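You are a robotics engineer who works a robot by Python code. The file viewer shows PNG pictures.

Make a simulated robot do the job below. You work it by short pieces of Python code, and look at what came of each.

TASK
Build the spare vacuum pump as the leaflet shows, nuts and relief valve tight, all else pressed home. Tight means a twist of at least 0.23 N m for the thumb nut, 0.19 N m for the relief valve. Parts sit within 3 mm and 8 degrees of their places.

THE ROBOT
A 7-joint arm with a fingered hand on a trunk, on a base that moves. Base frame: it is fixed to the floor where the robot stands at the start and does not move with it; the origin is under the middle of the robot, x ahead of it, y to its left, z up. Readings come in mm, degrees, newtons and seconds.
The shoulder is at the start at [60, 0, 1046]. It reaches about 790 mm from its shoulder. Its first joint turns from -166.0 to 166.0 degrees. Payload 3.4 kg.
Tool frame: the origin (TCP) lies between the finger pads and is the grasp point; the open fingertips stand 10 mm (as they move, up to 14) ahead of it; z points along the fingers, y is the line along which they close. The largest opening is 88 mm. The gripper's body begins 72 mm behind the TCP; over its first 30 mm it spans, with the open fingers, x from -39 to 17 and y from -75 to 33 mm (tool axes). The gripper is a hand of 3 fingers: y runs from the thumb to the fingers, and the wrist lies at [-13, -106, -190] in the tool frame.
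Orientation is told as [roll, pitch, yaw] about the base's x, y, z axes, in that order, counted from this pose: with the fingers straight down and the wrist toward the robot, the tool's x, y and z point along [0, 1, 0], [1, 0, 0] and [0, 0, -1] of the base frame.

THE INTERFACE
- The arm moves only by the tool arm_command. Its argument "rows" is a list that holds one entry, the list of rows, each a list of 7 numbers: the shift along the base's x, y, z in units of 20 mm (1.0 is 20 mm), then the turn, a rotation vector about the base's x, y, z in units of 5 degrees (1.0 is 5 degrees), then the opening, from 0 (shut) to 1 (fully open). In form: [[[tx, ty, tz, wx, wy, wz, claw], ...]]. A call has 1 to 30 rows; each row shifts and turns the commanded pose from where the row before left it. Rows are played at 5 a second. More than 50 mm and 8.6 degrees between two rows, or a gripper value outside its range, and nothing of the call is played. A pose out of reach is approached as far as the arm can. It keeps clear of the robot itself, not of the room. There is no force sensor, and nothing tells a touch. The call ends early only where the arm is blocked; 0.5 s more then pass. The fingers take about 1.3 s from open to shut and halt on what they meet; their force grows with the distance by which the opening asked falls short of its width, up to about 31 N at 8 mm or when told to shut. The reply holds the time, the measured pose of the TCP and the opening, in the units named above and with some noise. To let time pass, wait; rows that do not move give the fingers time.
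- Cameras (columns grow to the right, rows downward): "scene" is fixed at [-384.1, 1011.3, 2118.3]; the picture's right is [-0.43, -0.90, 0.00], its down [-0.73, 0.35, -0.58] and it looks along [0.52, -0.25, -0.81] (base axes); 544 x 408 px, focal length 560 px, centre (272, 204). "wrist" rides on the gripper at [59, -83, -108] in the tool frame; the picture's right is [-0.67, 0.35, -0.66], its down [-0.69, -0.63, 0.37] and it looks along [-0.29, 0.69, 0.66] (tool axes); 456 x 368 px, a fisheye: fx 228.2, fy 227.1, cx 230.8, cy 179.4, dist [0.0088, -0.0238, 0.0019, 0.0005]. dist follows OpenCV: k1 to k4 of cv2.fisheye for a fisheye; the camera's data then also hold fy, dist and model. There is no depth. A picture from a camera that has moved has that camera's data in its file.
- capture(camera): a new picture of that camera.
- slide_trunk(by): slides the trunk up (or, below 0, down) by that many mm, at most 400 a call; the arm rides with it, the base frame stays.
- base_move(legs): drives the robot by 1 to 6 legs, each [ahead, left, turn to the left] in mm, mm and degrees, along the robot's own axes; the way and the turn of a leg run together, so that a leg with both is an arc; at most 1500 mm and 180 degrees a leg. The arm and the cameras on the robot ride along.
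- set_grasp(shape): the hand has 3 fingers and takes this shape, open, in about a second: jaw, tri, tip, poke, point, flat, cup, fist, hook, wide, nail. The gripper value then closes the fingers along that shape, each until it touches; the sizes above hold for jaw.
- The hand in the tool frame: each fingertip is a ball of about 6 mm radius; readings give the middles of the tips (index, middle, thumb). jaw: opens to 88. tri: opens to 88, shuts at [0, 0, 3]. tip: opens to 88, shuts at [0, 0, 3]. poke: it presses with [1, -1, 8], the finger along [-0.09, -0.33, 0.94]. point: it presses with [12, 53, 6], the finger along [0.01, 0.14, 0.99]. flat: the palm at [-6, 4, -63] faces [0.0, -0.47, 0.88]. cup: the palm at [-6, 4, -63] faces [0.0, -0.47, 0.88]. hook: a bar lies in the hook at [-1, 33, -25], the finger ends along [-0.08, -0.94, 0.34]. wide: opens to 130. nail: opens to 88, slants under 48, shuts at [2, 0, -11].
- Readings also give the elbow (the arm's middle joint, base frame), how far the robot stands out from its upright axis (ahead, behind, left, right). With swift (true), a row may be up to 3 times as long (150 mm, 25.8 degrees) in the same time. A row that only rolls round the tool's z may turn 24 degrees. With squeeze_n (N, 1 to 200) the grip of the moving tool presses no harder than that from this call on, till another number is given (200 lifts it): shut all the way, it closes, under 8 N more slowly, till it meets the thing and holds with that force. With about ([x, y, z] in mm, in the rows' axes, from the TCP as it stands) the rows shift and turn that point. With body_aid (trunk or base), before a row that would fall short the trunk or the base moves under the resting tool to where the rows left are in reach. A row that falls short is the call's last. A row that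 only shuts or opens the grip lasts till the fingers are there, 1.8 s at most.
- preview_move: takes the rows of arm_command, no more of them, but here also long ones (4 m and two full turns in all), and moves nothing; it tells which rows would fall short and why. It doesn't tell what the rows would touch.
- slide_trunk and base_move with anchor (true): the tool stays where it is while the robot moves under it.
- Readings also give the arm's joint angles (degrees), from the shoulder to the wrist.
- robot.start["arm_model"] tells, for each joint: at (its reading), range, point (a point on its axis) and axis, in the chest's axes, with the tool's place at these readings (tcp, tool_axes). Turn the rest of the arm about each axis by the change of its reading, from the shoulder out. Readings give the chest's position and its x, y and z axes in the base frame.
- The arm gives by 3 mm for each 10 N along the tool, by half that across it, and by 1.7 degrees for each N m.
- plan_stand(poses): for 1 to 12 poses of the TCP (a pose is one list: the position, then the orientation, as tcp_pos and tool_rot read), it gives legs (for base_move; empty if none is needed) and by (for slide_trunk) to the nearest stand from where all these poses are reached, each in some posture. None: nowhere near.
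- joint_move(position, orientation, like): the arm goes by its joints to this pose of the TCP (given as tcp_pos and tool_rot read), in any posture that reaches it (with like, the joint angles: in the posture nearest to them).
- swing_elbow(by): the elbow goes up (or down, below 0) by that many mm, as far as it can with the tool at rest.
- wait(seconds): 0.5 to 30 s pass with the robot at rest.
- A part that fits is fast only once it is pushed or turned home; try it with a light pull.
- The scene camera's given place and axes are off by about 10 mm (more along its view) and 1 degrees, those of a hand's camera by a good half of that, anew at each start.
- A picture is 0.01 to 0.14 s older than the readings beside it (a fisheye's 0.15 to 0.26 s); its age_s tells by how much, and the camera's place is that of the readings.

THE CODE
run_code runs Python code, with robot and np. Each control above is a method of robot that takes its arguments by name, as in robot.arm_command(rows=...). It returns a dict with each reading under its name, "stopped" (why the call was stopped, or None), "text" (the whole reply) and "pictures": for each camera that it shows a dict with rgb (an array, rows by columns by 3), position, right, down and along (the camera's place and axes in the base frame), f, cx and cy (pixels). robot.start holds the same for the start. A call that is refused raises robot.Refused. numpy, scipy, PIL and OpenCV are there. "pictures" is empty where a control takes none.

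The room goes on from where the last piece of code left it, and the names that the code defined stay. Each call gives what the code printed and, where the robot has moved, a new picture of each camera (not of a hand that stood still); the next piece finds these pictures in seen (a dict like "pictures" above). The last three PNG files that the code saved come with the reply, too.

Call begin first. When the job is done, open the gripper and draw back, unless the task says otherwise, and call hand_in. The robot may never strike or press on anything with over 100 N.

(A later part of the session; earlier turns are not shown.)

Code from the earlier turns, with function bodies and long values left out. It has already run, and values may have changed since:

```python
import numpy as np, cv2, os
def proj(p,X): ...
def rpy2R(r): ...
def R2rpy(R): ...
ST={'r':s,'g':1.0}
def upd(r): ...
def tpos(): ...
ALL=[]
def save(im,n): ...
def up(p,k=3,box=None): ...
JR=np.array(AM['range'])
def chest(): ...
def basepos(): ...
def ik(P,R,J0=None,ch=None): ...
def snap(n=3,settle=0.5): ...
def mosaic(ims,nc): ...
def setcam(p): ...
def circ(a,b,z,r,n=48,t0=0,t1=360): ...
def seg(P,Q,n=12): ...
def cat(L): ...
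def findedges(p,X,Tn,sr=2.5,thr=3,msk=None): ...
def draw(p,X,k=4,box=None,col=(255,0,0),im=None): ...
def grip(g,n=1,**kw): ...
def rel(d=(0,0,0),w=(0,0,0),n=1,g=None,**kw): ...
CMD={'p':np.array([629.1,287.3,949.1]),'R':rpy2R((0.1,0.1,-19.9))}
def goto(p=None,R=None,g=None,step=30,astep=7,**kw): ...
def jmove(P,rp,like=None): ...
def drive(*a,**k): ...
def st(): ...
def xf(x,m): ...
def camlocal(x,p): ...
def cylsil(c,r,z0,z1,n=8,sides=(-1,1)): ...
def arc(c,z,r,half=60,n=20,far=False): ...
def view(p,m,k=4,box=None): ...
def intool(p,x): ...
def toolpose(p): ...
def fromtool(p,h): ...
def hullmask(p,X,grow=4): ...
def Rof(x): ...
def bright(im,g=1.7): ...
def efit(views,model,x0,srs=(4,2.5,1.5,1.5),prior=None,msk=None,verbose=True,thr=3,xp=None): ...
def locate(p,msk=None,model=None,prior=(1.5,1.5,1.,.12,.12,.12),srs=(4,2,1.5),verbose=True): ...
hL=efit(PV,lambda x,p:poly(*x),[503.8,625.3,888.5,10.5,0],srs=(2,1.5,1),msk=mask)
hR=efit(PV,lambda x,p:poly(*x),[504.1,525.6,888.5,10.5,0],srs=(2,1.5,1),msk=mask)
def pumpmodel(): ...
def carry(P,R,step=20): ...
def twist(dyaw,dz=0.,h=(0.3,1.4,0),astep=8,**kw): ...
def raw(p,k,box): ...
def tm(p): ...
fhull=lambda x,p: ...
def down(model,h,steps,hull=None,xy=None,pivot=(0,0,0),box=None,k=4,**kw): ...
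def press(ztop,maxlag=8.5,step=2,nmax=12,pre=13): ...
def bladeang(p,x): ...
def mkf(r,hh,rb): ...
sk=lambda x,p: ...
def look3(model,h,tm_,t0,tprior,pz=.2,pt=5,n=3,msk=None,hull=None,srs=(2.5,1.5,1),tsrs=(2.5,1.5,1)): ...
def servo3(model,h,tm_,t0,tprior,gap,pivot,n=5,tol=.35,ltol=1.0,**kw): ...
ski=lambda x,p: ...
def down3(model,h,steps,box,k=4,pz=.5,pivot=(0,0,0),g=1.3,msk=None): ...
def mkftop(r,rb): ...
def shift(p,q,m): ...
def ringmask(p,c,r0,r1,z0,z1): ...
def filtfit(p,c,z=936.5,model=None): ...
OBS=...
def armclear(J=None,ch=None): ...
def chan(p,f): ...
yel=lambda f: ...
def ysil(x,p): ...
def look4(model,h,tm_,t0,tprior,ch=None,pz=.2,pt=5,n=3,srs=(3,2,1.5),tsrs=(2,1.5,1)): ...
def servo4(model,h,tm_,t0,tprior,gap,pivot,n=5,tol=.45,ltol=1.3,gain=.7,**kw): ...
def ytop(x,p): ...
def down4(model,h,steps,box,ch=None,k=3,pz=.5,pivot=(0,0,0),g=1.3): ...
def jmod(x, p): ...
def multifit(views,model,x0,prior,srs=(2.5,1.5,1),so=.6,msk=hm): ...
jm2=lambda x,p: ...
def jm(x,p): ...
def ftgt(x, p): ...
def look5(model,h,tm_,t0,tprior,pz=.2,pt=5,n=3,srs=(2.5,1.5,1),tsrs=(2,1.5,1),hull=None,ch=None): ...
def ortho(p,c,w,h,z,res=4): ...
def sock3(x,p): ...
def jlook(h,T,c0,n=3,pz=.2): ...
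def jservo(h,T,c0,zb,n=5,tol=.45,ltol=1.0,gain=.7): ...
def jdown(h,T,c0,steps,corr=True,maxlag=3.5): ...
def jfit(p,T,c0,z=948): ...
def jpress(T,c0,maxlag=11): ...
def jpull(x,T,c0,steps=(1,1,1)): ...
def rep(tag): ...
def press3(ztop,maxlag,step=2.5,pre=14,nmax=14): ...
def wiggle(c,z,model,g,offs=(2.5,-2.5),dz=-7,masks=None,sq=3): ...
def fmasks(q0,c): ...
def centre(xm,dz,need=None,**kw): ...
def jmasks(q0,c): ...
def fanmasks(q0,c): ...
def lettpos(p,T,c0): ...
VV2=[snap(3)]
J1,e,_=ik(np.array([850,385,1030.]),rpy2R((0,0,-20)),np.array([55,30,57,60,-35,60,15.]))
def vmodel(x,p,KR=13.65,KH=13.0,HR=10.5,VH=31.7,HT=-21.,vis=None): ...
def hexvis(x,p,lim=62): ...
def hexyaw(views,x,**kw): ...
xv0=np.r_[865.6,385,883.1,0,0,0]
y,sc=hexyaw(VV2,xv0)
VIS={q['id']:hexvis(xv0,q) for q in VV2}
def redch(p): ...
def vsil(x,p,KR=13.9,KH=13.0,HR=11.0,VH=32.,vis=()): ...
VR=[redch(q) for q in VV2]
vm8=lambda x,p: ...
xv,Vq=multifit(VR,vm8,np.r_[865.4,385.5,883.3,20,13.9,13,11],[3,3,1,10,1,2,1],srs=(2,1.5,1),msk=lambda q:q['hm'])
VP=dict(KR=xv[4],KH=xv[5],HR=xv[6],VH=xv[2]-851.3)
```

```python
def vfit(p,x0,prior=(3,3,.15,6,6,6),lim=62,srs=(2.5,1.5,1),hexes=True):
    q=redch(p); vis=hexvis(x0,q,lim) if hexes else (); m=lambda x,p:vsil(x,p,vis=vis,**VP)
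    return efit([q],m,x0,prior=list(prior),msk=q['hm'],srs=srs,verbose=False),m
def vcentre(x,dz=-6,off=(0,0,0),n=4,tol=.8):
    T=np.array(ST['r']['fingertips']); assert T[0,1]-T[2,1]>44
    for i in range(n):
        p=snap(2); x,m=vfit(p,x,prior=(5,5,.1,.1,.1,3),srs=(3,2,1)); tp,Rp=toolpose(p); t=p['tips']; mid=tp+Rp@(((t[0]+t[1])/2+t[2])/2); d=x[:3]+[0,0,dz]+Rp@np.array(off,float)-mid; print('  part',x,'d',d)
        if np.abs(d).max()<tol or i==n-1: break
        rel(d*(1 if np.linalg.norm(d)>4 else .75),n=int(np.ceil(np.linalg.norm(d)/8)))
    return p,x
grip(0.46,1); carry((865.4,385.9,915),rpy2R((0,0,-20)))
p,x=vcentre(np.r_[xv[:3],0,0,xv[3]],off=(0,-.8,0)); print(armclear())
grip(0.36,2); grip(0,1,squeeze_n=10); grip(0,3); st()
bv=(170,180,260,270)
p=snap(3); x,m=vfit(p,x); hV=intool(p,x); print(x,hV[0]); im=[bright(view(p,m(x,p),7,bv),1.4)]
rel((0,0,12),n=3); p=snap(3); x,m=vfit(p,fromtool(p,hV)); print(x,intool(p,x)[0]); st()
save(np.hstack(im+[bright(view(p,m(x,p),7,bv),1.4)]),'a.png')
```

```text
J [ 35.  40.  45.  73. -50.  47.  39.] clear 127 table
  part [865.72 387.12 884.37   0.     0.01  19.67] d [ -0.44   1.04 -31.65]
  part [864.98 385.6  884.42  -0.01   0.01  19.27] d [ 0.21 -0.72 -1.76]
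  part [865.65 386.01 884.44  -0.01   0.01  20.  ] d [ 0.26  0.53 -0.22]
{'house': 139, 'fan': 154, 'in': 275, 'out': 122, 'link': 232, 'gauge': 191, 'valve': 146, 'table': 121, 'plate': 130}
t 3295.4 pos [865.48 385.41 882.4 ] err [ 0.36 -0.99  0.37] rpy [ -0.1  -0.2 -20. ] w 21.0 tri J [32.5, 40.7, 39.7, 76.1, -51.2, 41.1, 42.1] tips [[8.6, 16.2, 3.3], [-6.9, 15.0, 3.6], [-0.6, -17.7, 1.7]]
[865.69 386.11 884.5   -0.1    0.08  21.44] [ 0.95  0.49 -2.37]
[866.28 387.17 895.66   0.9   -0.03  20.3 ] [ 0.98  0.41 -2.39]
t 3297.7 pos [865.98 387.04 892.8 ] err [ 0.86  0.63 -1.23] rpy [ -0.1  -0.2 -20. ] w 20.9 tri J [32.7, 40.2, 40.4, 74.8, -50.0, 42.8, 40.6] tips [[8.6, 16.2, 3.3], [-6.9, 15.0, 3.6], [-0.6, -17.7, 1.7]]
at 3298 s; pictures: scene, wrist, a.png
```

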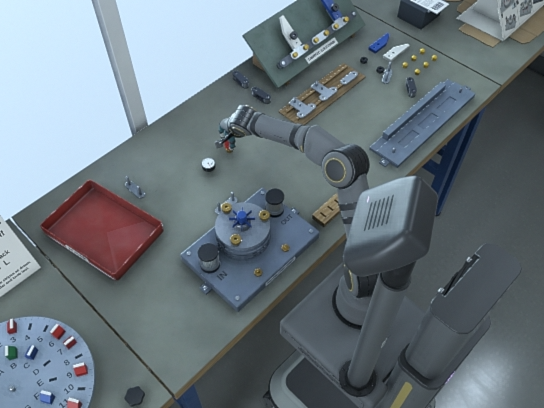

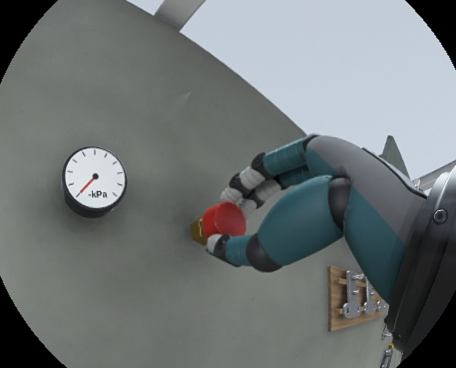

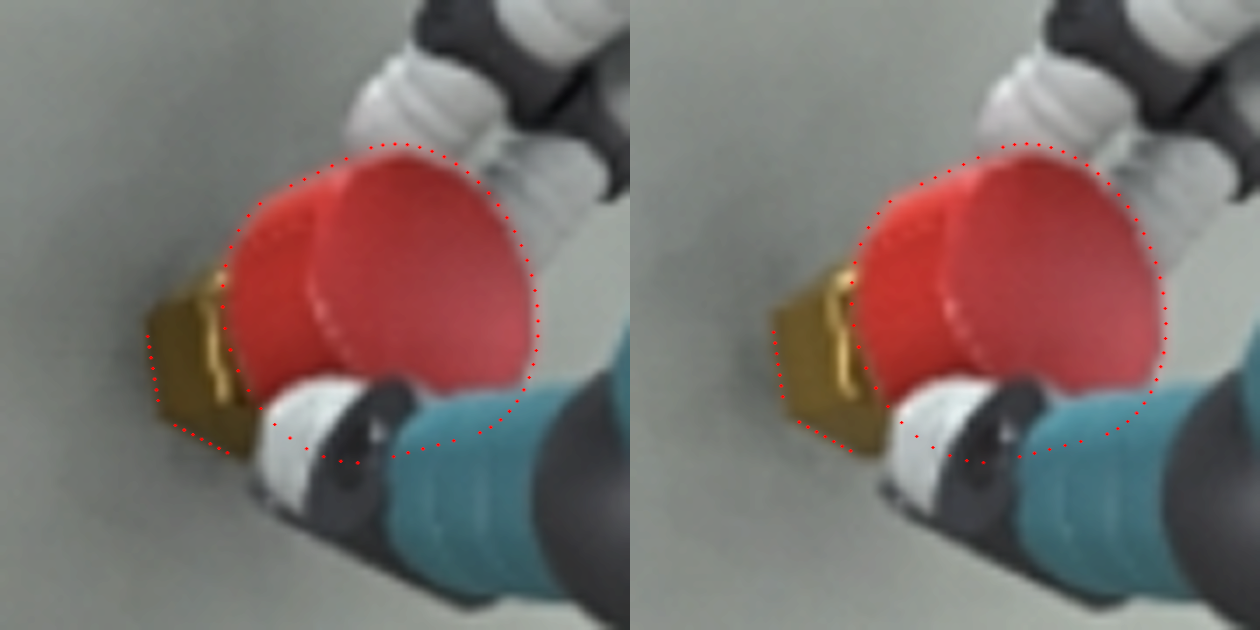

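```python
hV=intool(p,x); goto((*CMD['p'][:2],1040),step=15); carry((700,400,1040),rpy2R((0,0,-25))); st()
c0,C0=chest(); b0=basepos(); print(c0,b0)
NR=np.array([503.8,525.6]); OBS.pop('valve',None)
for (a,b) in [(100,576),(100,520),(100,460),(140,576),(140,520),(60,560),(100,640)]:
    ch=(c0+[a-b0[0],b-b0[1],0],C0); J=np.array([100,30,120,110,-35,45,20.]); out=[]
    for yw in np.arange(-25,-126,-10):
        J,e,_=ik(np.r_[NR,920],rpy2R((0,0,yw)),J,ch); out.append((J.copy(),e,min(armclear(J,ch).values())))
    mar=min(np.minimum(o[0]-JR[:,0],JR[:,1]-o[0]).min() for o in out)
    print((a,b),out[0][0].round(),out[-1][0].round(),'err',round(max(o[1] for o in out),1),'clear',min(o[2] for o in out),'margin',round(mar))
print(JR.T)
```

```text
J [ 61. -11.  49. 101.   0.  50.  14.] clear 127 table
t 3302.5 pos [ 699.37  400.01 1040.2 ] err [-0.63  0.01  0.2 ] rpy [  0.2  -0.1 -25. ] w 21.5 tri J [59.0, -10.2, 46.6, 101.1, -1.1, 49.7, 14.6] tips [[8.6, 16.2, 3.3], [-6.9, 15.0, 3.6], [1.3, -16.7, 1.3]]
[224.75 471.77 955.8 ] [225.12 473.34  -0.6 ]
(100, 576) [136.  26. 141. 135. -52.  42.  60.] [141. -17. 143.  99. -19.  90. 130.] err 0.2 clear 41 margin 0
(100, 520) [131.  23. 147. 134. -52.  46.  71.] [133. -20. 142.  96. -14.  94. 134.] err 0.1 clear 41 margin 0
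(100, 460) [119.  18. 147. 131. -52.  51.  81.] [126. -25. 141.  90.  -9.  98. 139.] err 0.2 clear 41 margin 0
(140, 576) [141.  36. 147. 142. -54.  47.  62.] [136.  -7. 142. 109. -23.  90. 135.] err 0.2 clear 41 margin 0
(140, 520) [125.  35. 147. 142. -58.  55.  77.] [126. -11. 140. 106. -18.  93. 140.] err 0.1 clear 41 margin 0
(60, 560) [127.  15. 133. 127. -48.  39.  60.] [139. -29. 137.  87. -11.  93. 124.] err 0.1 clear 41 margin 7
(100, 640) [137.  28. 130. 132. -52.  39.  48.] [149. -17. 142. 100. -22.  86. 122.] err 0.2 clear 41 margin 3
[[-164.  -84. -147.    2. -164. -115. -172.]
 [ 164.  118.  147.  147.  164.  115.  172.]]
at 3302 s; pictures: scene, wrist
```

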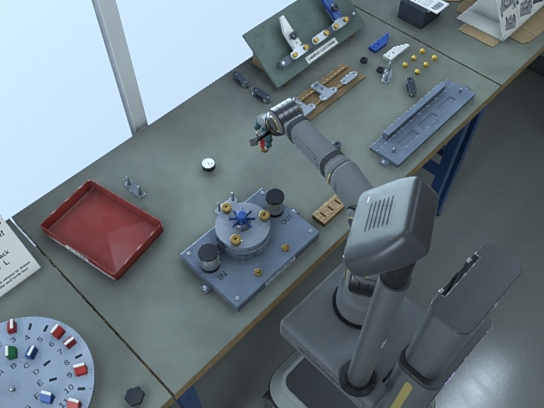

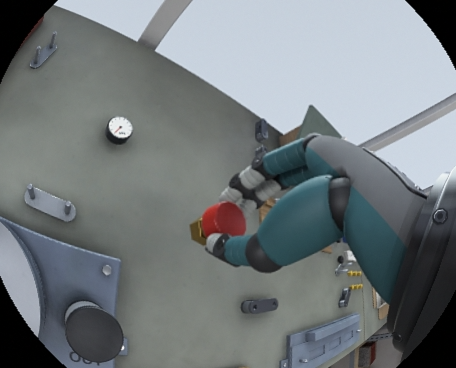

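```python
drive(70,600,0); st()
carry((503.8,525.6,1000),rpy2R((0,0,-25))); st(); print(armclear())
twist(-100,0,h=(0.9,.4,0),astep=5); st(); print(armclear()); pA=snap(2)
twist(100,0,h=(0.9,.4,0),astep=5); st(); print(armclear())
p=snap(3); x,m=vfit(p,fromtool(p,hV)); print(x,intool(p,x)[0])
q=dict(p); locate(q,hullmask(p,m(x,p)[0]),prior=(4,4,1,.12,.12,.3),srs=(6,4,2,1.5))
save(np.hstack([draw(q,pumpmodel()[0],2,(0,0,456,368)),up(pA,2,(0,0,456,368))]),'a.png'); print(hL,hR)
```

```text
base [ 64.76 595.53  -0.6 ] [520.0, 267.0, 278.0, 278.0]
t 3304.8 pos [ 544.34  523.31 1038.9 ] err [0. 0. 0.] rpy [  0.1  -0.1 -25.1] w 21.8 tri J [59.0, -10.1, 46.7, 101.2, -1.3, 49.6, 14.7] tips [[8.6, 16.2, 3.3], [-6.9, 15.0, 3.6], [-0.1, -17.3, 1.9]]
J [ 54. -21.  38. 117.   9.  43.   6.] clear 156 house
t 3306.0 pos [503.02 524.45 999.2 ] err [-0.78 -1.15 -0.8 ] rpy [  0.1  -0.2 -25. ] w 21.8 tri J [53.7, -20.5, 37.8, 116.8, 8.8, 42.9, 6.4] tips [[8.6, 16.2, 3.3], [-6.9, 15.0, 3.6], [-0.1, -17.3, 1.9]]
{'house': 155, 'fan': 160, 'in': 231, 'out': 201, 'link': 420, 'gauge': 183, 'table': 239, 'plate': 205}
t 3310.6 pos [503.04 528.5  999.9 ] err [-0.99  1.41 -0.1 ] rpy [   0.1   -0.1 -124.9] w 20.1 tri J [124.8, -46.9, 92.4, 78.6, 10.0, 100.5, 94.0] tips [[7.4, 15.9, 3.2], [-6.5, 15.4, 3.8], [1.1, -18.3, 3.2]]
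{'house': 129, 'fan': 113, 'in': 170, 'out': 179, 'link': 429, 'gauge': 168, 'table': 240, 'plate': 203}
t 3315.7 pos [502.28 525.05 999.  ] err [-1.52 -0.55 -1.  ] rpy [ -0.2  -0.1 -25.3] w 20.0 tri J [52.9, -20.2, 37.5, 116.6, 7.5, 43.0, 7.8] tips [[7.4, 16.0, 3.1], [-8.0, 16.0, 2.3], [-0.3, -17.4, 2.4]]
{'house': 155, 'fan': 160, 'in': 230, 'out': 202, 'link': 421, 'gauge': 182, 'table': 240, 'plate': 205}
[ 503.25  526.59 1002.47   -2.06    0.88   16.22] [ 0.82  0.22 -2.38]
  loc [-1.19 -0.97  0.1   0.01 -0.08  0.19] n 173 med 0.26
[503.34 625.18 889.21  10.51  -0.12] [503.78 525.6  890.16  10.7    0.42]
at 3316 s; pictures: scene, wrist, a.png
```

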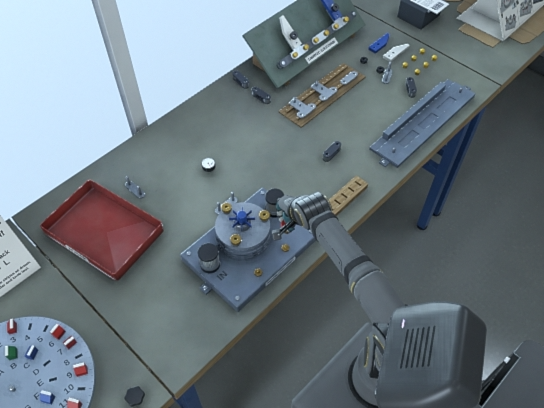

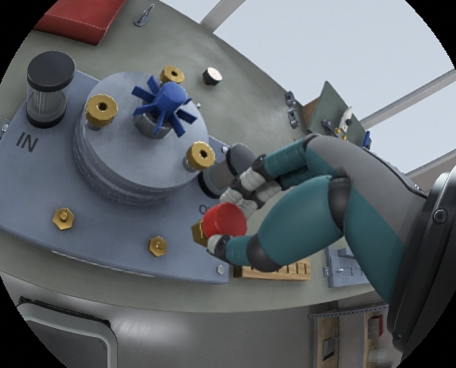

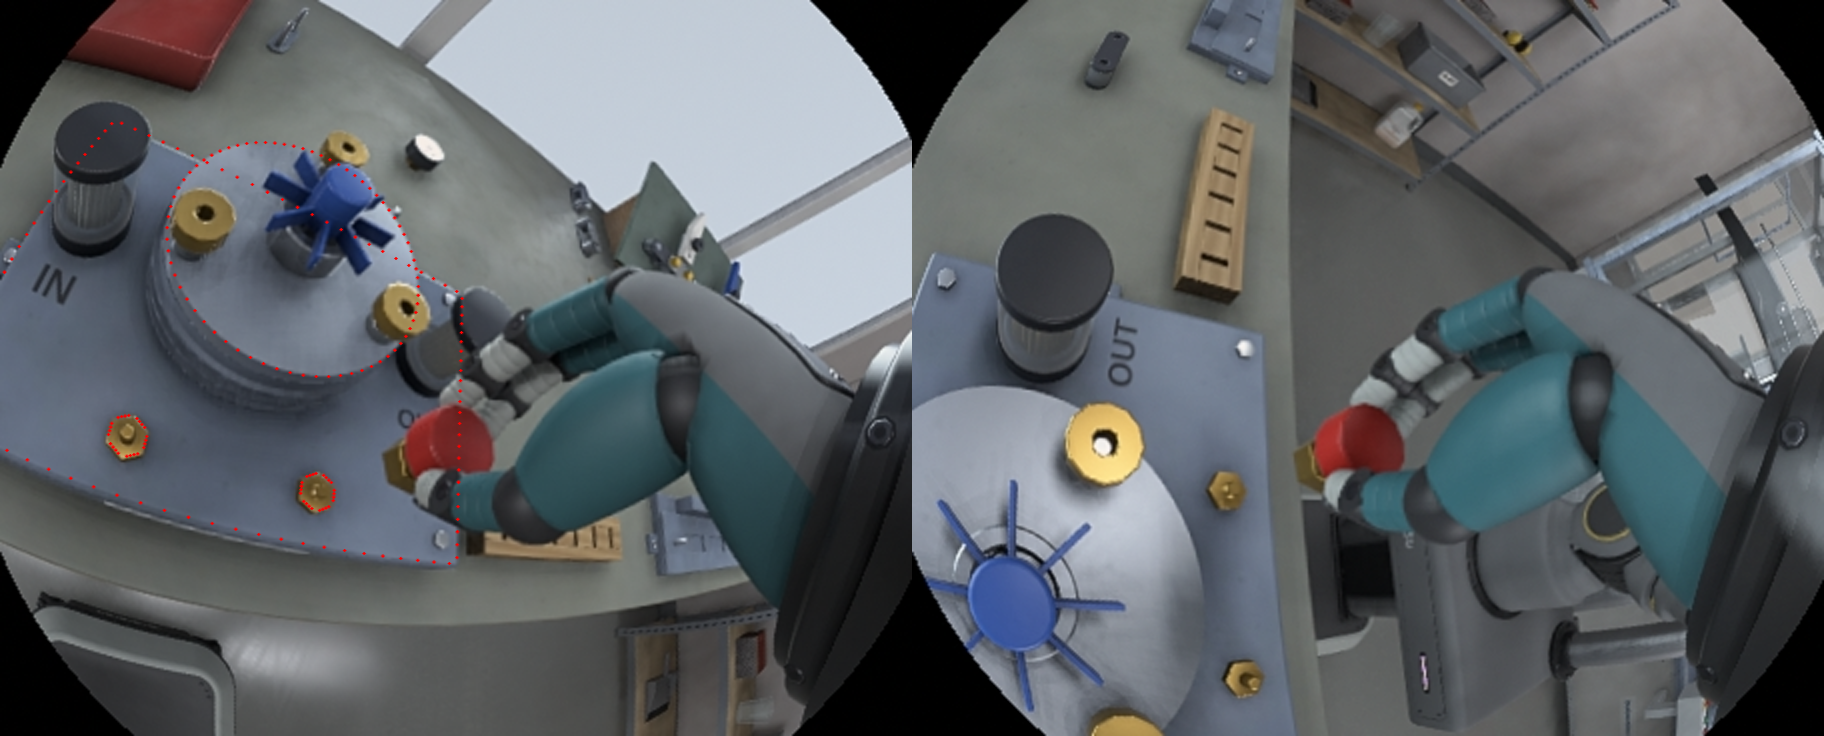

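```python
hV=intool(p,x); VH=VP['VH']
rel((0.5,0,-52),n=6); p=snap(4); x,m=vfit(p,fromtool(p,hV)); print(x,intool(p,x)[0]); print(armclear())
def nip(x,p,zt=897.):
    c=p['position']-np.r_[x[:2],886]; t=np.degrees(np.arctan2(c[1],c[0])); V=[10.6*np.array([np.cos(np.radians(60*k)),np.sin(np.radians(60*k)),0]) for k in range(7)]; L=[]
    for k in range(6):
        near=abs((60*k+30-t+180)%360-180)<90; z=882.5 if near else 889.7; A_,B_=V[k],V[k+1]
        L.append(seg(A_*.85+B_*.15+[0,0,z],A_*.15+B_*.85+[0,0,z],7))
    return xf(np.r_[x[:2],0,0,0,0],cat(L))
bn=(150,190,250,280)
def brass(p):
    q=dict(p); f=p['rgb'].astype(np.float32); g=np.clip(100*np.tanh((f[...,0]-f[...,2])/50)+110,0,255); q['fl']=np.dstack([g]*3); q['rgb']=q['fl'].astype(np.uint8); return q
t=efit([brass(p)],nip,NR,prior=[3,3],msk=hullmask(p,m(x,p)[0],2),srs=(3,2,1))
M_=cat([m(x,p),nip(t,p),circ(*t,897,3.5,12)])
save(np.hstack([bright(view(p,M_,9,bn),1.5),bright(raw(p,9,bn),1.5)]),'a.png')
```

```text
[504.04 526.68 949.84  -1.55   1.43  17.81] [ 0.37  0.46 -2.39]
{'house': 112, 'fan': 125, 'in': 198, 'out': 165, 'link': 395, 'gauge': 135, 'table': 188, 'plate': 154}
  fit [503.98 525.55] n 33 med 0.23
at 3318 s; pictures: scene, wrist, a.png
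```

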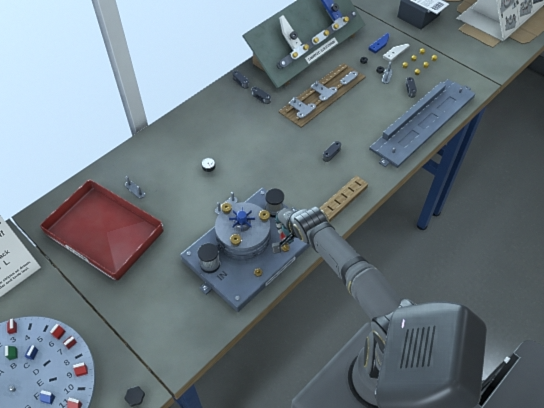

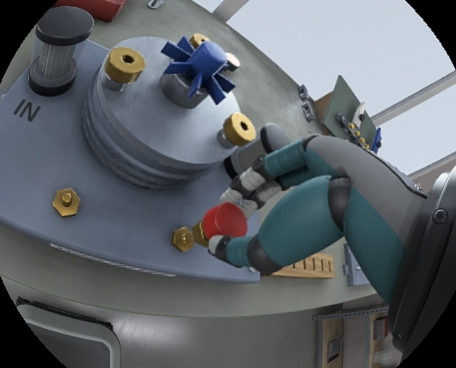

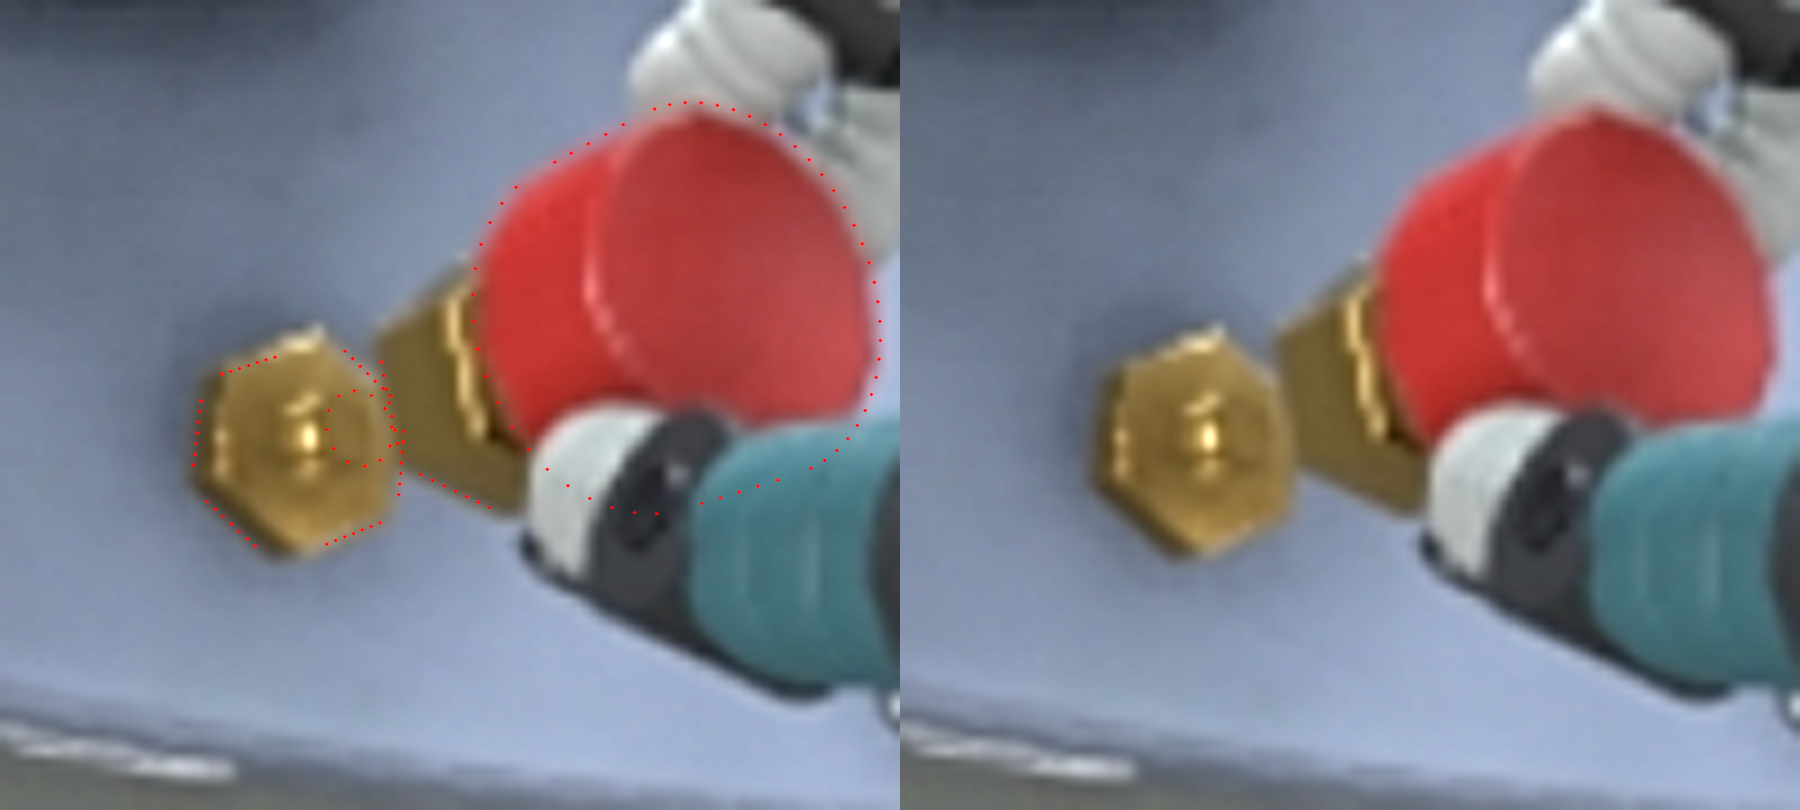

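```python
def vis_(q,c):
    uv=proj(q,np.r_[c,890]); return 15<uv[0]<200 and 15<uv[1]<350 and np.hypot(uv[0]-231,uv[1]-180)<225 and np.linalg.norm(q['position']-np.r_[c,890])<260
cand=[q for q in ALL[-420:] if vis_(q,NR)]
sel=[]
for q in cand[::-1]:
    if all(np.linalg.norm(q['position']-s_['position'])>32 for s_ in sel): sel.append(q)
print([(q['id'],(q['position']-np.r_[NR,890]).round()) for q in sel])
sel=[dict(q) for q in sel[:10]]
for q in sel: setcam(q)
def crop(q,c,k=10,w=18):
    uv=proj(q,np.r_[c,890]); return (int(uv[0])-w,int(uv[1])-w,int(uv[0])+w,int(uv[1])+w)
save(mosaic([bright(cv2.resize(raw(q,10,np.clip(crop(q,NR),0,[456,368,456,368])),(360,360)),1.5) for q in sel],5),'a.png')
```

```text
[(1141, array([-50.,  91., 164.])), (1140, array([-50.,  91., 217.])), (1139, array([ 98.,  36., 217.])), (1120, array([ 38.,   7., 202.])), (1096, array([ 41.,  15., 247.])), (1086, array([  2.,  52., 199.])), (846, array([  1.,  53., 237.])), (806, array([ -0., -71., 191.])), (804, array([-25., -24., 178.])), (788, array([  0.,  28., 176.]))]
at 3318 s; pictures: a.png
```

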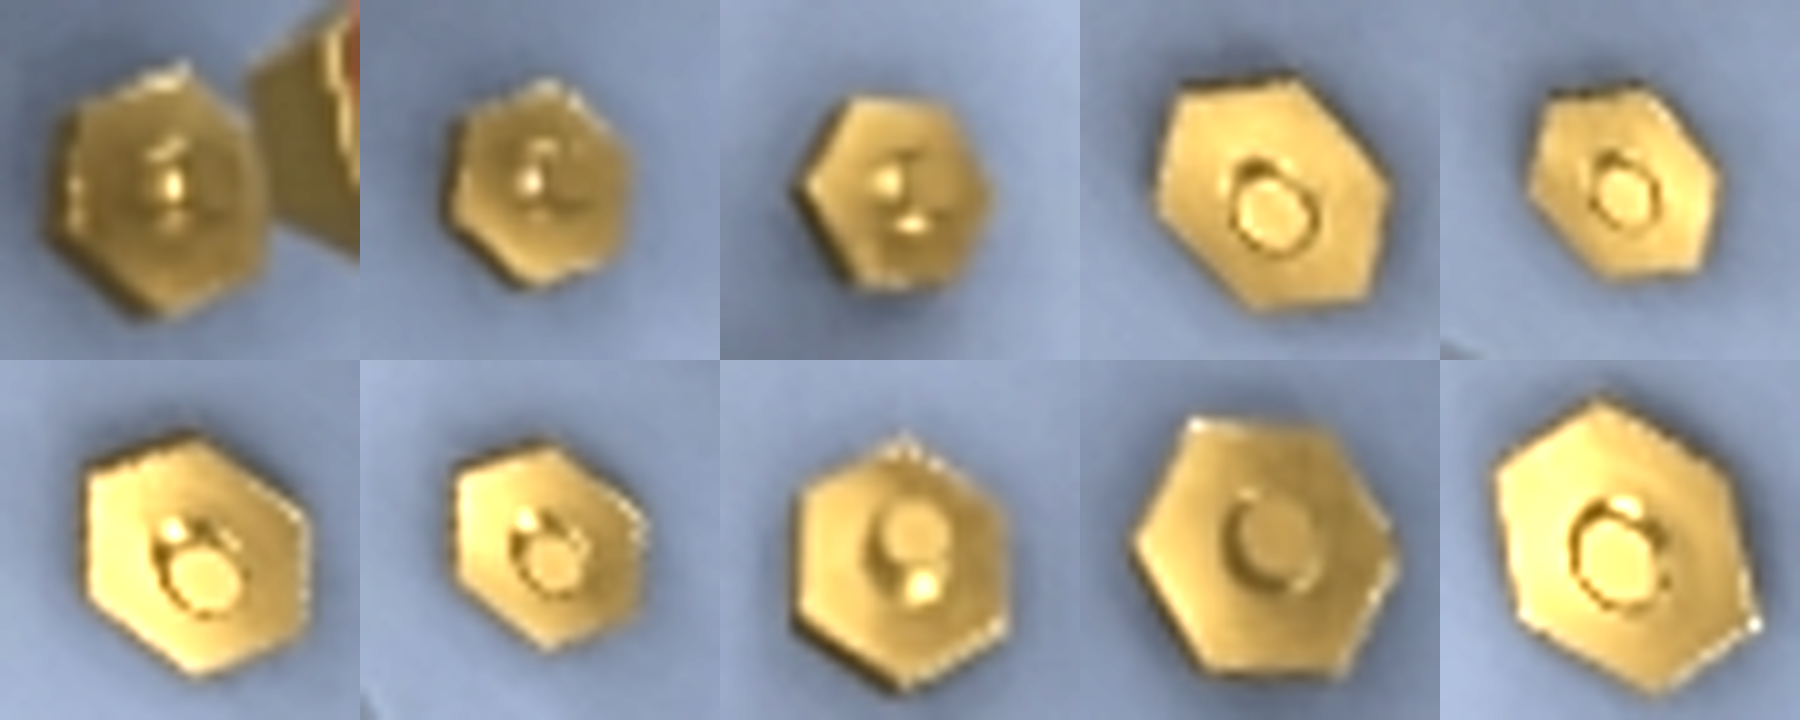

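```python
def nipm(x,p,tip=True): # a,b,zhex,R,ztip,rtip
    c=p['position']-np.r_[x[:2],886]; t=np.degrees(np.arctan2(c[1],c[0])); V=[x[3]*np.array([np.cos(np.radians(60*k)),np.sin(np.radians(60*k)),0]) for k in range(7)]; L=[]
    key=p['id']
    if key not in NV: NV[key]=[k for k in range(6) if np.cos(np.radians(60*k+30-t))*np.hypot(*c[:2])/c[2]>0.3]
    for k in range(6):
        A_,B_=V[k],V[k+1]; L.append(seg(A_*.85+B_*.15+[0,0,x[2]],A_*.15+B_*.85+[0,0,x[2]],7))
        if k in NV[key]: L.append(seg(A_*.85+B_*.15+[0,0,882.5],A_*.15+B_*.85+[0,0,882.5],7))
    if tip: L.append(circ(0,0,x[4],x[5],14))
    return xf(np.r_[x[:2],0,0,0,0],cat(L))
NV={}
for q in sel:
    t=efit([brass(q)],lambda x,p:nipm(np.r_[x,887.5,10.6,895.5,3],p,False),NR,prior=[3,3],srs=(3,2,1),verbose=False); q['position']=q['position']-np.r_[t-NR,0]; print(q['id'],(t-NR).round(1),end=' ')
xn,Vq=multifit(sel,nipm,np.r_[NR,887.5,10.6,895.5,3],[.01,.01,2,1,2,1],srs=(1.2,1,.8),so=.5,msk=lambda q:None)
save(mosaic([bright(cv2.resize(view(q,nipm(xn,q),10,np.clip(crop(q,NR),0,[456,368,456,368])),(360,360)),1.3) for q in Vq],5),'a.png')
```

```text
1141 [0.5 0.1] 1140 [0.5 0.3] 1139 [-0.2 -1. ] 1120 [ 0.4 -0.4] 1096 [-0.5 -0.7] 1086 [-0.2  0.1] 846 [-0.2  1. ] 806 [ 0.6 -0.2] 804 [-0.6 -0.7] 788 [-0.3  0.9]   fit [503.8  525.6  888.17  10.85 894.79   2.78] offs [ 0.  -0.3 -0.3  0.4 -0.2  0.1 -0.2 -0.8  0.1  1.1 -0.1  0.  -0.7 -0.9  0.5 -0.4  1.2 -0.4 -0.4  1.3 -0.1  0.6  0.2 -0.1 -0.8 -0.7 -0.4 -0.2  1.  -0.1] med 0.15
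at 3318 s; pictures: a.png
```

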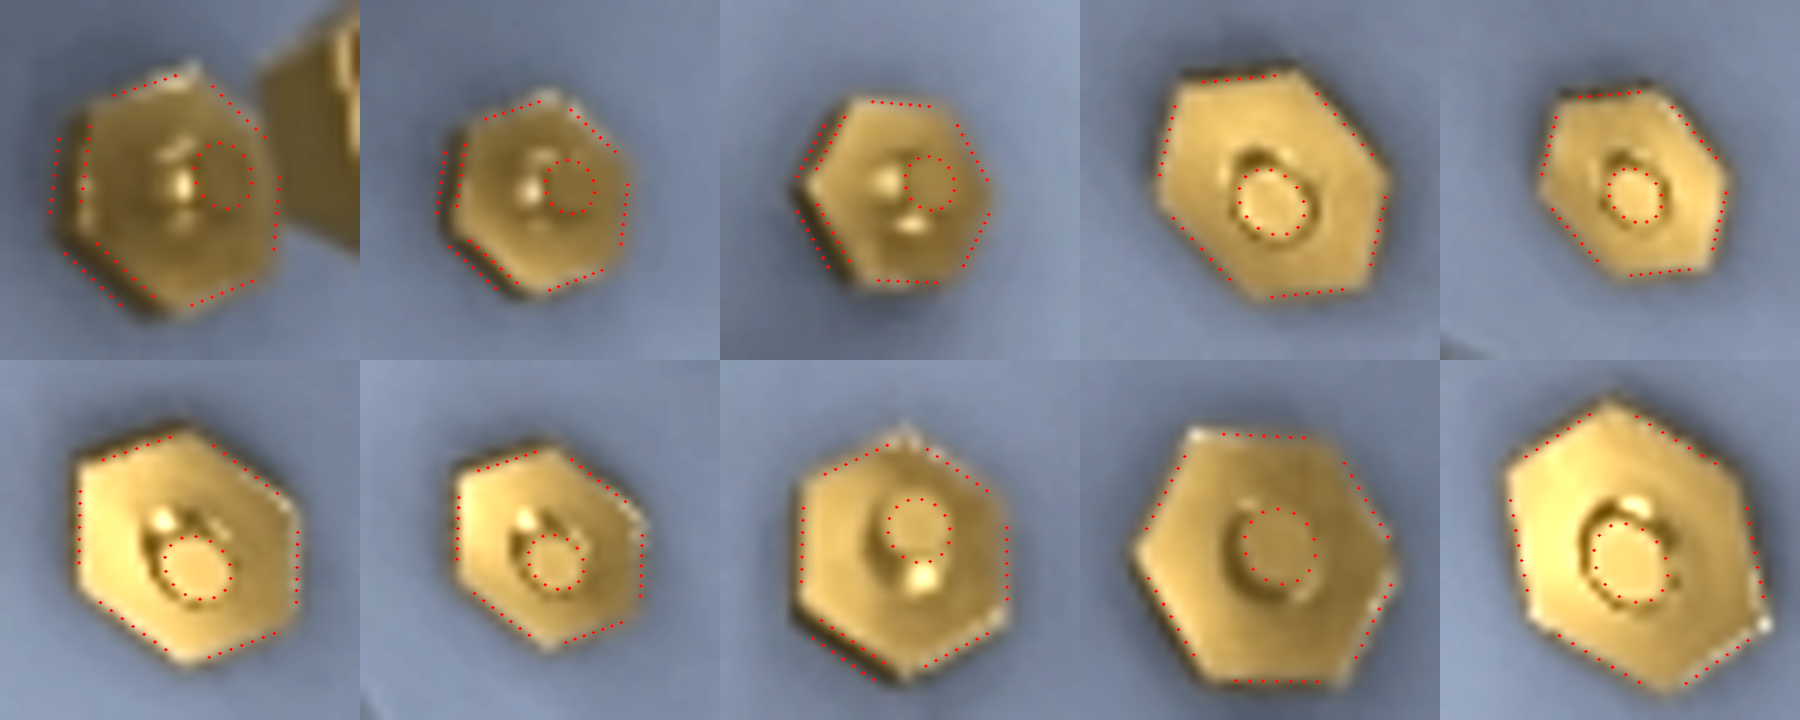

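```python
def nipfit(p,c,hull,zh=888.1,R=10.85):
    return efit([p],lambda x,p:nipm(np.r_[x,zh,R,0,0],p,False),np.array(c,float),prior=[2,2],msk=hullmask(p,hull,2),srs=(2,1.2,.8),verbose=False)
def vhull(x): return xf(x,cat([circ(0,0,0,14,16),circ(0,0,-13,14,16),circ(0,0,-VH,10.6,12)]))[0]
def vservo(h,zb,n=4,tol=.35,level=False,hexes=True,c=NR):
    for i in range(n):
        p=snap(3); x0=fromtool(p,h); x,m=vfit(p,x0,prior=(3,3,.15,6,6,6) if hexes else (1,1,.1,.05,.05,.01),hexes=hexes); s=nipfit(p,c,vhull(x)); pv=x[:3]+Rof(x)@[0,0,-VH]; d=np.r_[s,zb]-pv; tl=np.hypot(*x[3:5])
        print('  part',x,'nip',s,'d',d,'h',intool(p,x)[0])
        if (np.hypot(*d[:2])<tol and abs(d[2])<1.2 and (not level or tl<.9)) or i==n-1: break
        w=np.zeros(3)
        if level and tl>=.9: w=-np.r_[x[3:5],0]*.8; d=d-np.cross(np.radians(w),pv-toolpose(p)[0])
        rel(d*(1 if np.linalg.norm(d)>3 or w.any() else .75),w,n=int(np.ceil(np.linalg.norm(d)/6)))
    return p,x,s,m
hV=intool(p,x)
p,x,s,m=vservo(hV,925,level=True,tol=.8); hV=intool(p,x); im=[bright(view(p,cat([m(x,p),nipm(np.r_[s,xn[2:]],p)]),8,bn),1.5)]
p,x,s,m=vservo(hV,899,hexes=False,n=5)
m=lambda x,p:vsil(x,p,vis=hexvis(x,p),**VP)
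save(np.hstack(im+[bright(view(p,cat([m(x,p),nipm(np.r_[s,xn[2:]],p)]),8,bn),1.5)]),'a.png'); st()
```

```text
part [504.03 526.63 949.91  -1.16   1.38  16.99] nip [504.27 525.82] d [ 1.04 -0.14  8.15] h [ 0.32  0.47 -2.41]
  part [504.08 525.87 957.55  -0.01   0.39  18.13] nip [503.71 526.46] d [-0.15  0.6   0.53] h [ 0.36  0.48 -2.4 ]
  part [503.99 526.17 957.48  -0.01   0.39  18.13] nip [503.73 526.55] d [ -0.04   0.38 -25.4 ] h [ 0.6   0.28 -2.38]
  part [504.59 526.2  933.25  -0.02   0.39  18.12] nip [504.23 526.75] d [-0.13  0.56 -1.17] h [ 0.57  0.25 -2.39]
  part [504.23 526.63 932.86  -0.03   0.39  18.12] nip [504.12 526.52] d [ 0.12 -0.1  -0.78] h [ 0.56  0.25 -2.39]
t 3323.7 pos [503.59 525.41 929.7 ] err [-1.01 -0.36 -0.19] rpy [  1.1  -0.6 -24.9] w 20.3 tri J [52.4, -16.5, 39.8, 127.3, 6.2, 28.5, 9.9] tips [[7.6, 16.2, 3.6], [-8.0, 16.0, 2.3], [0.1, -16.7, 2.5]]
at 3324 s; pictures: scene, wrist, a.png
```

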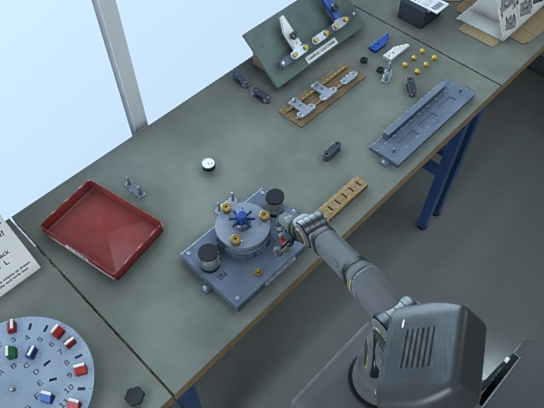

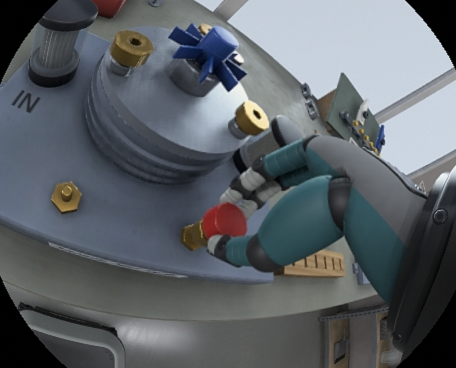

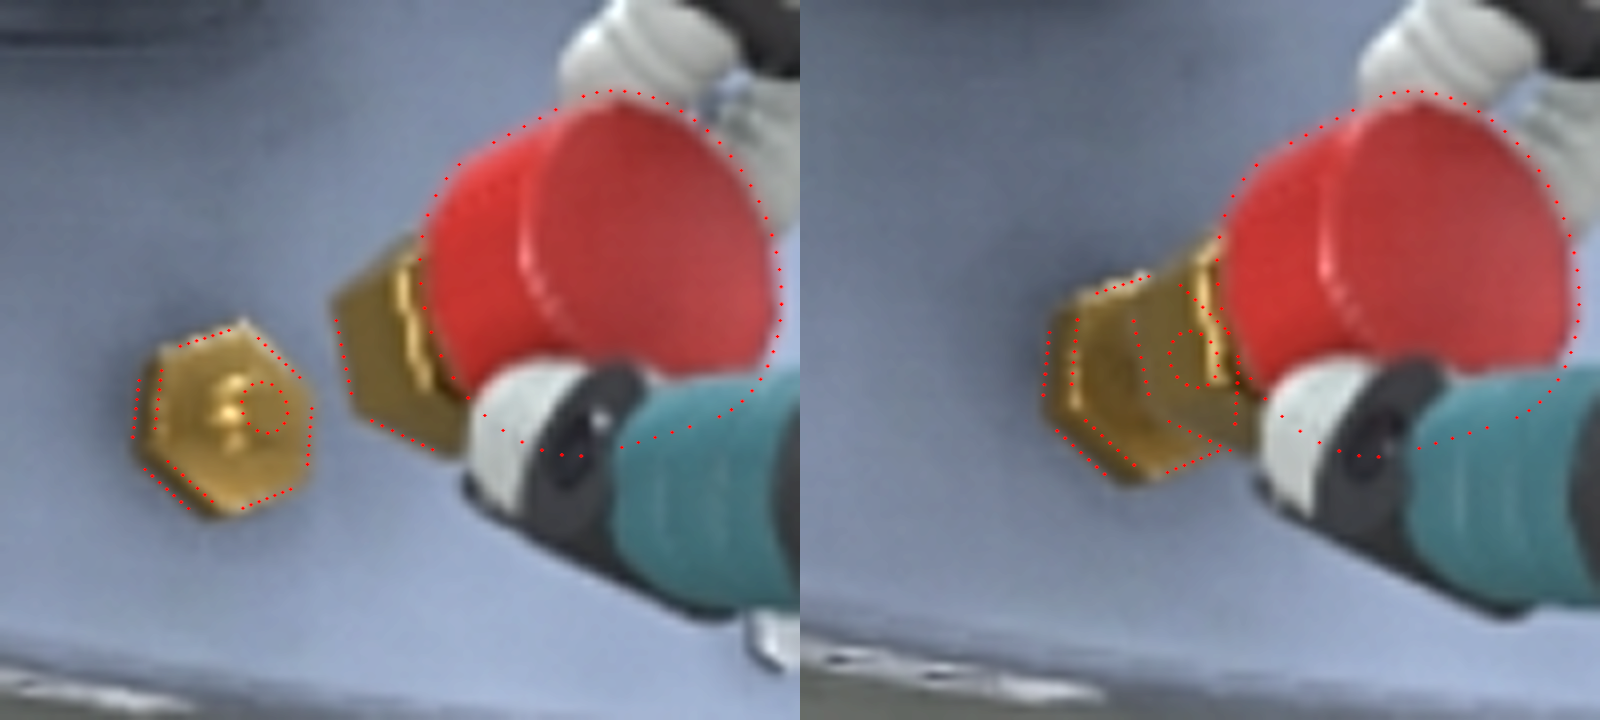

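```python
def vdown(h,steps,corr=.5,maxlag=2.2):
    ims=[]; d=np.zeros(2); l0=tpos()[2]-CMD['p'][2]
    for dz in steps:
        rel((d[0],d[1],-dz)); p=snap(3); x,m=vfit(p,fromtool(p,h),prior=(1,1,.4,.3,.3,.01),hexes=False); s=nipfit(p,NR+[.3,.8],vhull(x)); pv=x[:3]+Rof(x)@[0,0,-VH]; e=s-pv[:2]
        print('  tcp',round(p['tp'][2],1),round(toolpose(p)[0][2],1),'cmd',round(CMD['p'][2],1),'top',round(x[2],1),'e',e,'h',intool(p,x)[0],p['tips'][[0,2]].tolist())
        d=np.clip(corr*e,-.4,.4); ims.append(bright(view(p,vsil(x,p,vis=hexvis(x,p),**VP),5,bn),1.5))
        if p['tp'][2]-CMD['p'][2]-l0>maxlag: print('lag'); break
    save(mosaic(ims,3),'a.png'); return p,x
hV=intool(p,x)
p,x=vdown(hV,[3,1.5,1.5,1.5,1.5,1.2])
```

```text
tcp 926.9 927.1 cmd 926.9 top 929.4 e [-0.21  0.39] h [ 0.5   0.29 -2.27] [[7.6, 16.2, 3.6], [0.1, -16.7, 2.5]]
  tcp 924.7 925.4 cmd 925.4 top 927.8 e [-0.03 -0.46] h [ 0.56  0.23 -2.36] [[7.6, 16.2, 3.6], [0.1, -16.7, 2.5]]
  tcp 923.6 923.6 cmd 923.9 top 925.9 e [ 0.52 -0.4 ] h [ 0.9  -0.08 -2.27] [[7.6, 16.2, 3.6], [-0.2, -18.2, 2.0]]
  tcp 923.1 923.1 cmd 922.4 top 925.4 e [ 0.19 -0.11] h [ 0.68  0.19 -2.3 ] [[7.6, 16.2, 3.6], [-0.2, -18.2, 2.0]]
  tcp 923.0 923.4 cmd 920.9 top 926.2 e [ 0.36 -0.43] h [ 0.65  0.17 -2.77] [[7.6, 16.2, 3.6], [-0.2, -18.2, 2.0]]
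lag
at 3329 s; pictures: scene, wrist, a.png
```

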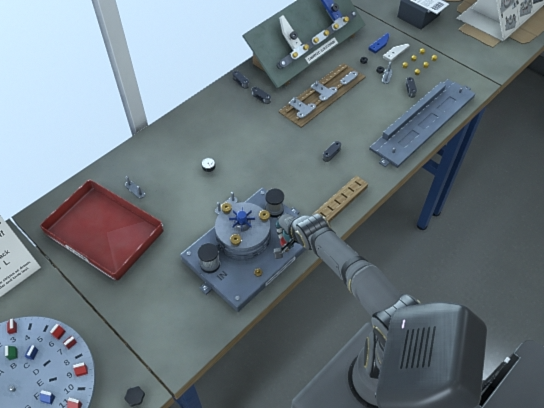

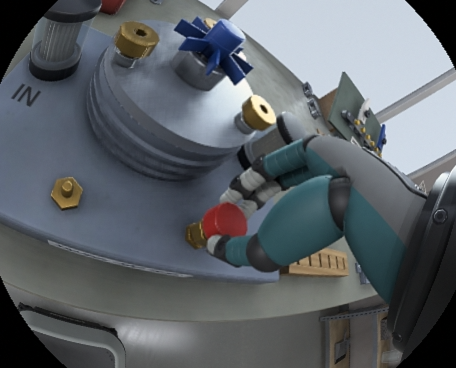

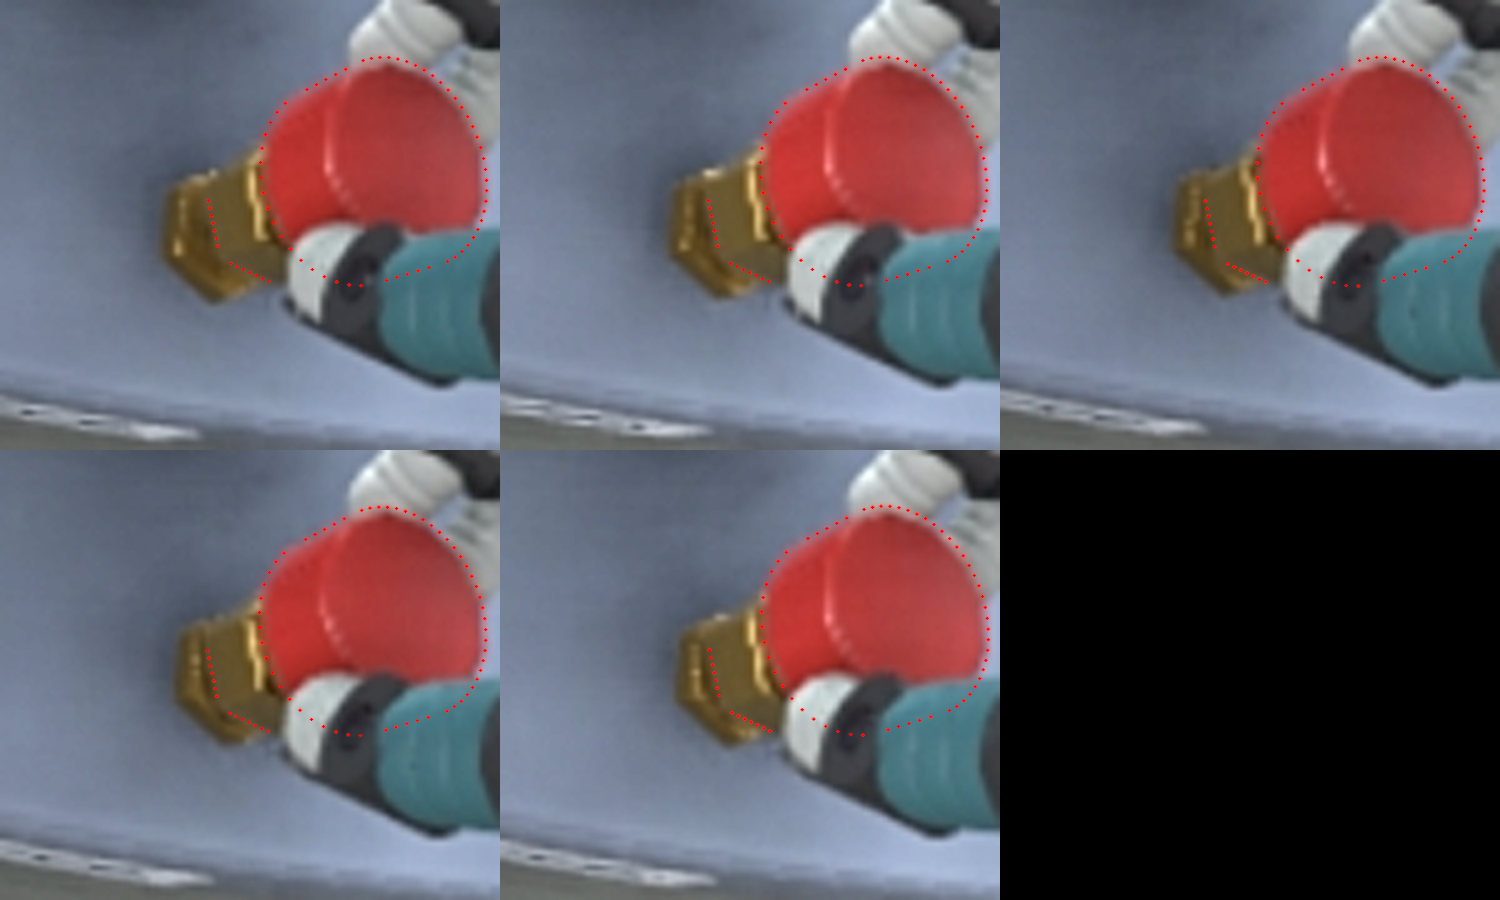

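```python
def von(z,show=None,n=3,c=None):
    p=snap(n); s=nipfit(p,NR+[.3,.5] if c is None else c,vhull(np.r_[NR,z,0,0,0])); q=redch(p); m=lambda x,p:vsil(x,p,vis=(),**VP)
    x=efit([q],m,np.r_[s,z,0,0,0],prior=[.1,.1,3,.2,.2,.01],msk=q['hm'],srs=(4,2.5,1.5,1),verbose=False)
    xf_=efit([q],m,np.r_[x[:2],z,0,0,0],prior=[3,3,.05,.3,.3,.01],msk=q['hm'],srs=(2,1.5,1),verbose=False); h=intool(p,xf_)[0]
    print(f"  yaw {R2rpy(p['fR'])[2]:.0f} z {x[2]:.2f} nip {s} lat {xf_[:2]-s} h {h} cmdz {CMD['p'][2]:.1f} toolz {toolpose(p)[0][2]:.1f} w {p['w']}",p['tips'].tolist(),min(armclear().values()))
    if show is not None: show.append(bright(view(p,cat([m(x,p),nipm(np.r_[s,xn[2:]],p,False)]),5,bn),1.4))
    return p,x,h
ims=[]; rel((0,0,.7)); hh=(0.65,0.2,0)
p,x,h=von(925.7,ims)
for k in range(2):
    twist(-45,-0.15,h=hh,astep=5); p,x,h=von(925.5,ims)
for k in range(2):
    rel((0,0,1.8)); p,x,h=von(925.4,ims)
rel((0,0,-1.8))
save(mosaic(ims,3),'a.png'); st()
```

```text
yaw -25 z 925.64 nip [504.3  525.97] lat [-0.04  0.18] h [ 0.38  0.5  -2.15] cmdz 921.6 toolz 923.5 w 20.1 [[7.6, 16.2, 3.6], [-7.5, 15.4, 3.5], [-0.2, -18.2, 2.0]] 95
  yaw -70 z 925.45 nip [503.77 525.14] lat [-0.17  0.13] h [-0.35  0.79 -2.27] cmdz 921.4 toolz 923.2 w 21.3 [[7.6, 16.2, 3.6], [-8.5, 16.2, 3.5], [-0.6, -17.9, 1.6]] 73
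  yaw -115 z 925.34 nip [503.77 524.77] lat [-0.08  0.39] h [ 0.23  0.75 -2.96] cmdz 921.3 toolz 922.5 w 21.6 [[7.6, 16.2, 3.6], [-8.5, 16.2, 3.5], [-0.5, -16.9, 2.2]] 49
  yaw -115 z 925.49 nip [503.62 525.03] lat [-0.14  0.01] h [ 0.    1.31 -2.39] cmdz 923.1 toolz 923.0 w 21.0 [[7.6, 16.2, 3.6], [-8.5, 16.2, 3.5], [-0.5, -16.9, 2.2]] 49
  yaw -115 z 925.14 nip [505.18 525.4 ] lat [-0.    0.42] h [ 0.2   0.84 -2.44] cmdz 924.9 toolz 922.9 w 20.8 [[7.6, 16.2, 3.6], [-8.5, 16.2, 3.5], [-0.5, -16.9, 2.2]] 49
t 3337.4 pos [504.5  525.82 922.3 ] err [-0.3  -0.62 -0.79] rpy [   1.2   -0.4 -114.9] w 20.9 tri J [116.6, -48.6, 94.7, 95.4, 11.2, 81.5, 92.5] tips [[7.6, 16.2, 3.6], [-7.4, 17.0, 3.5], [-0.5, -16.9, 2.2]]
at 3337 s; pictures: scene, wrist, a.png
```

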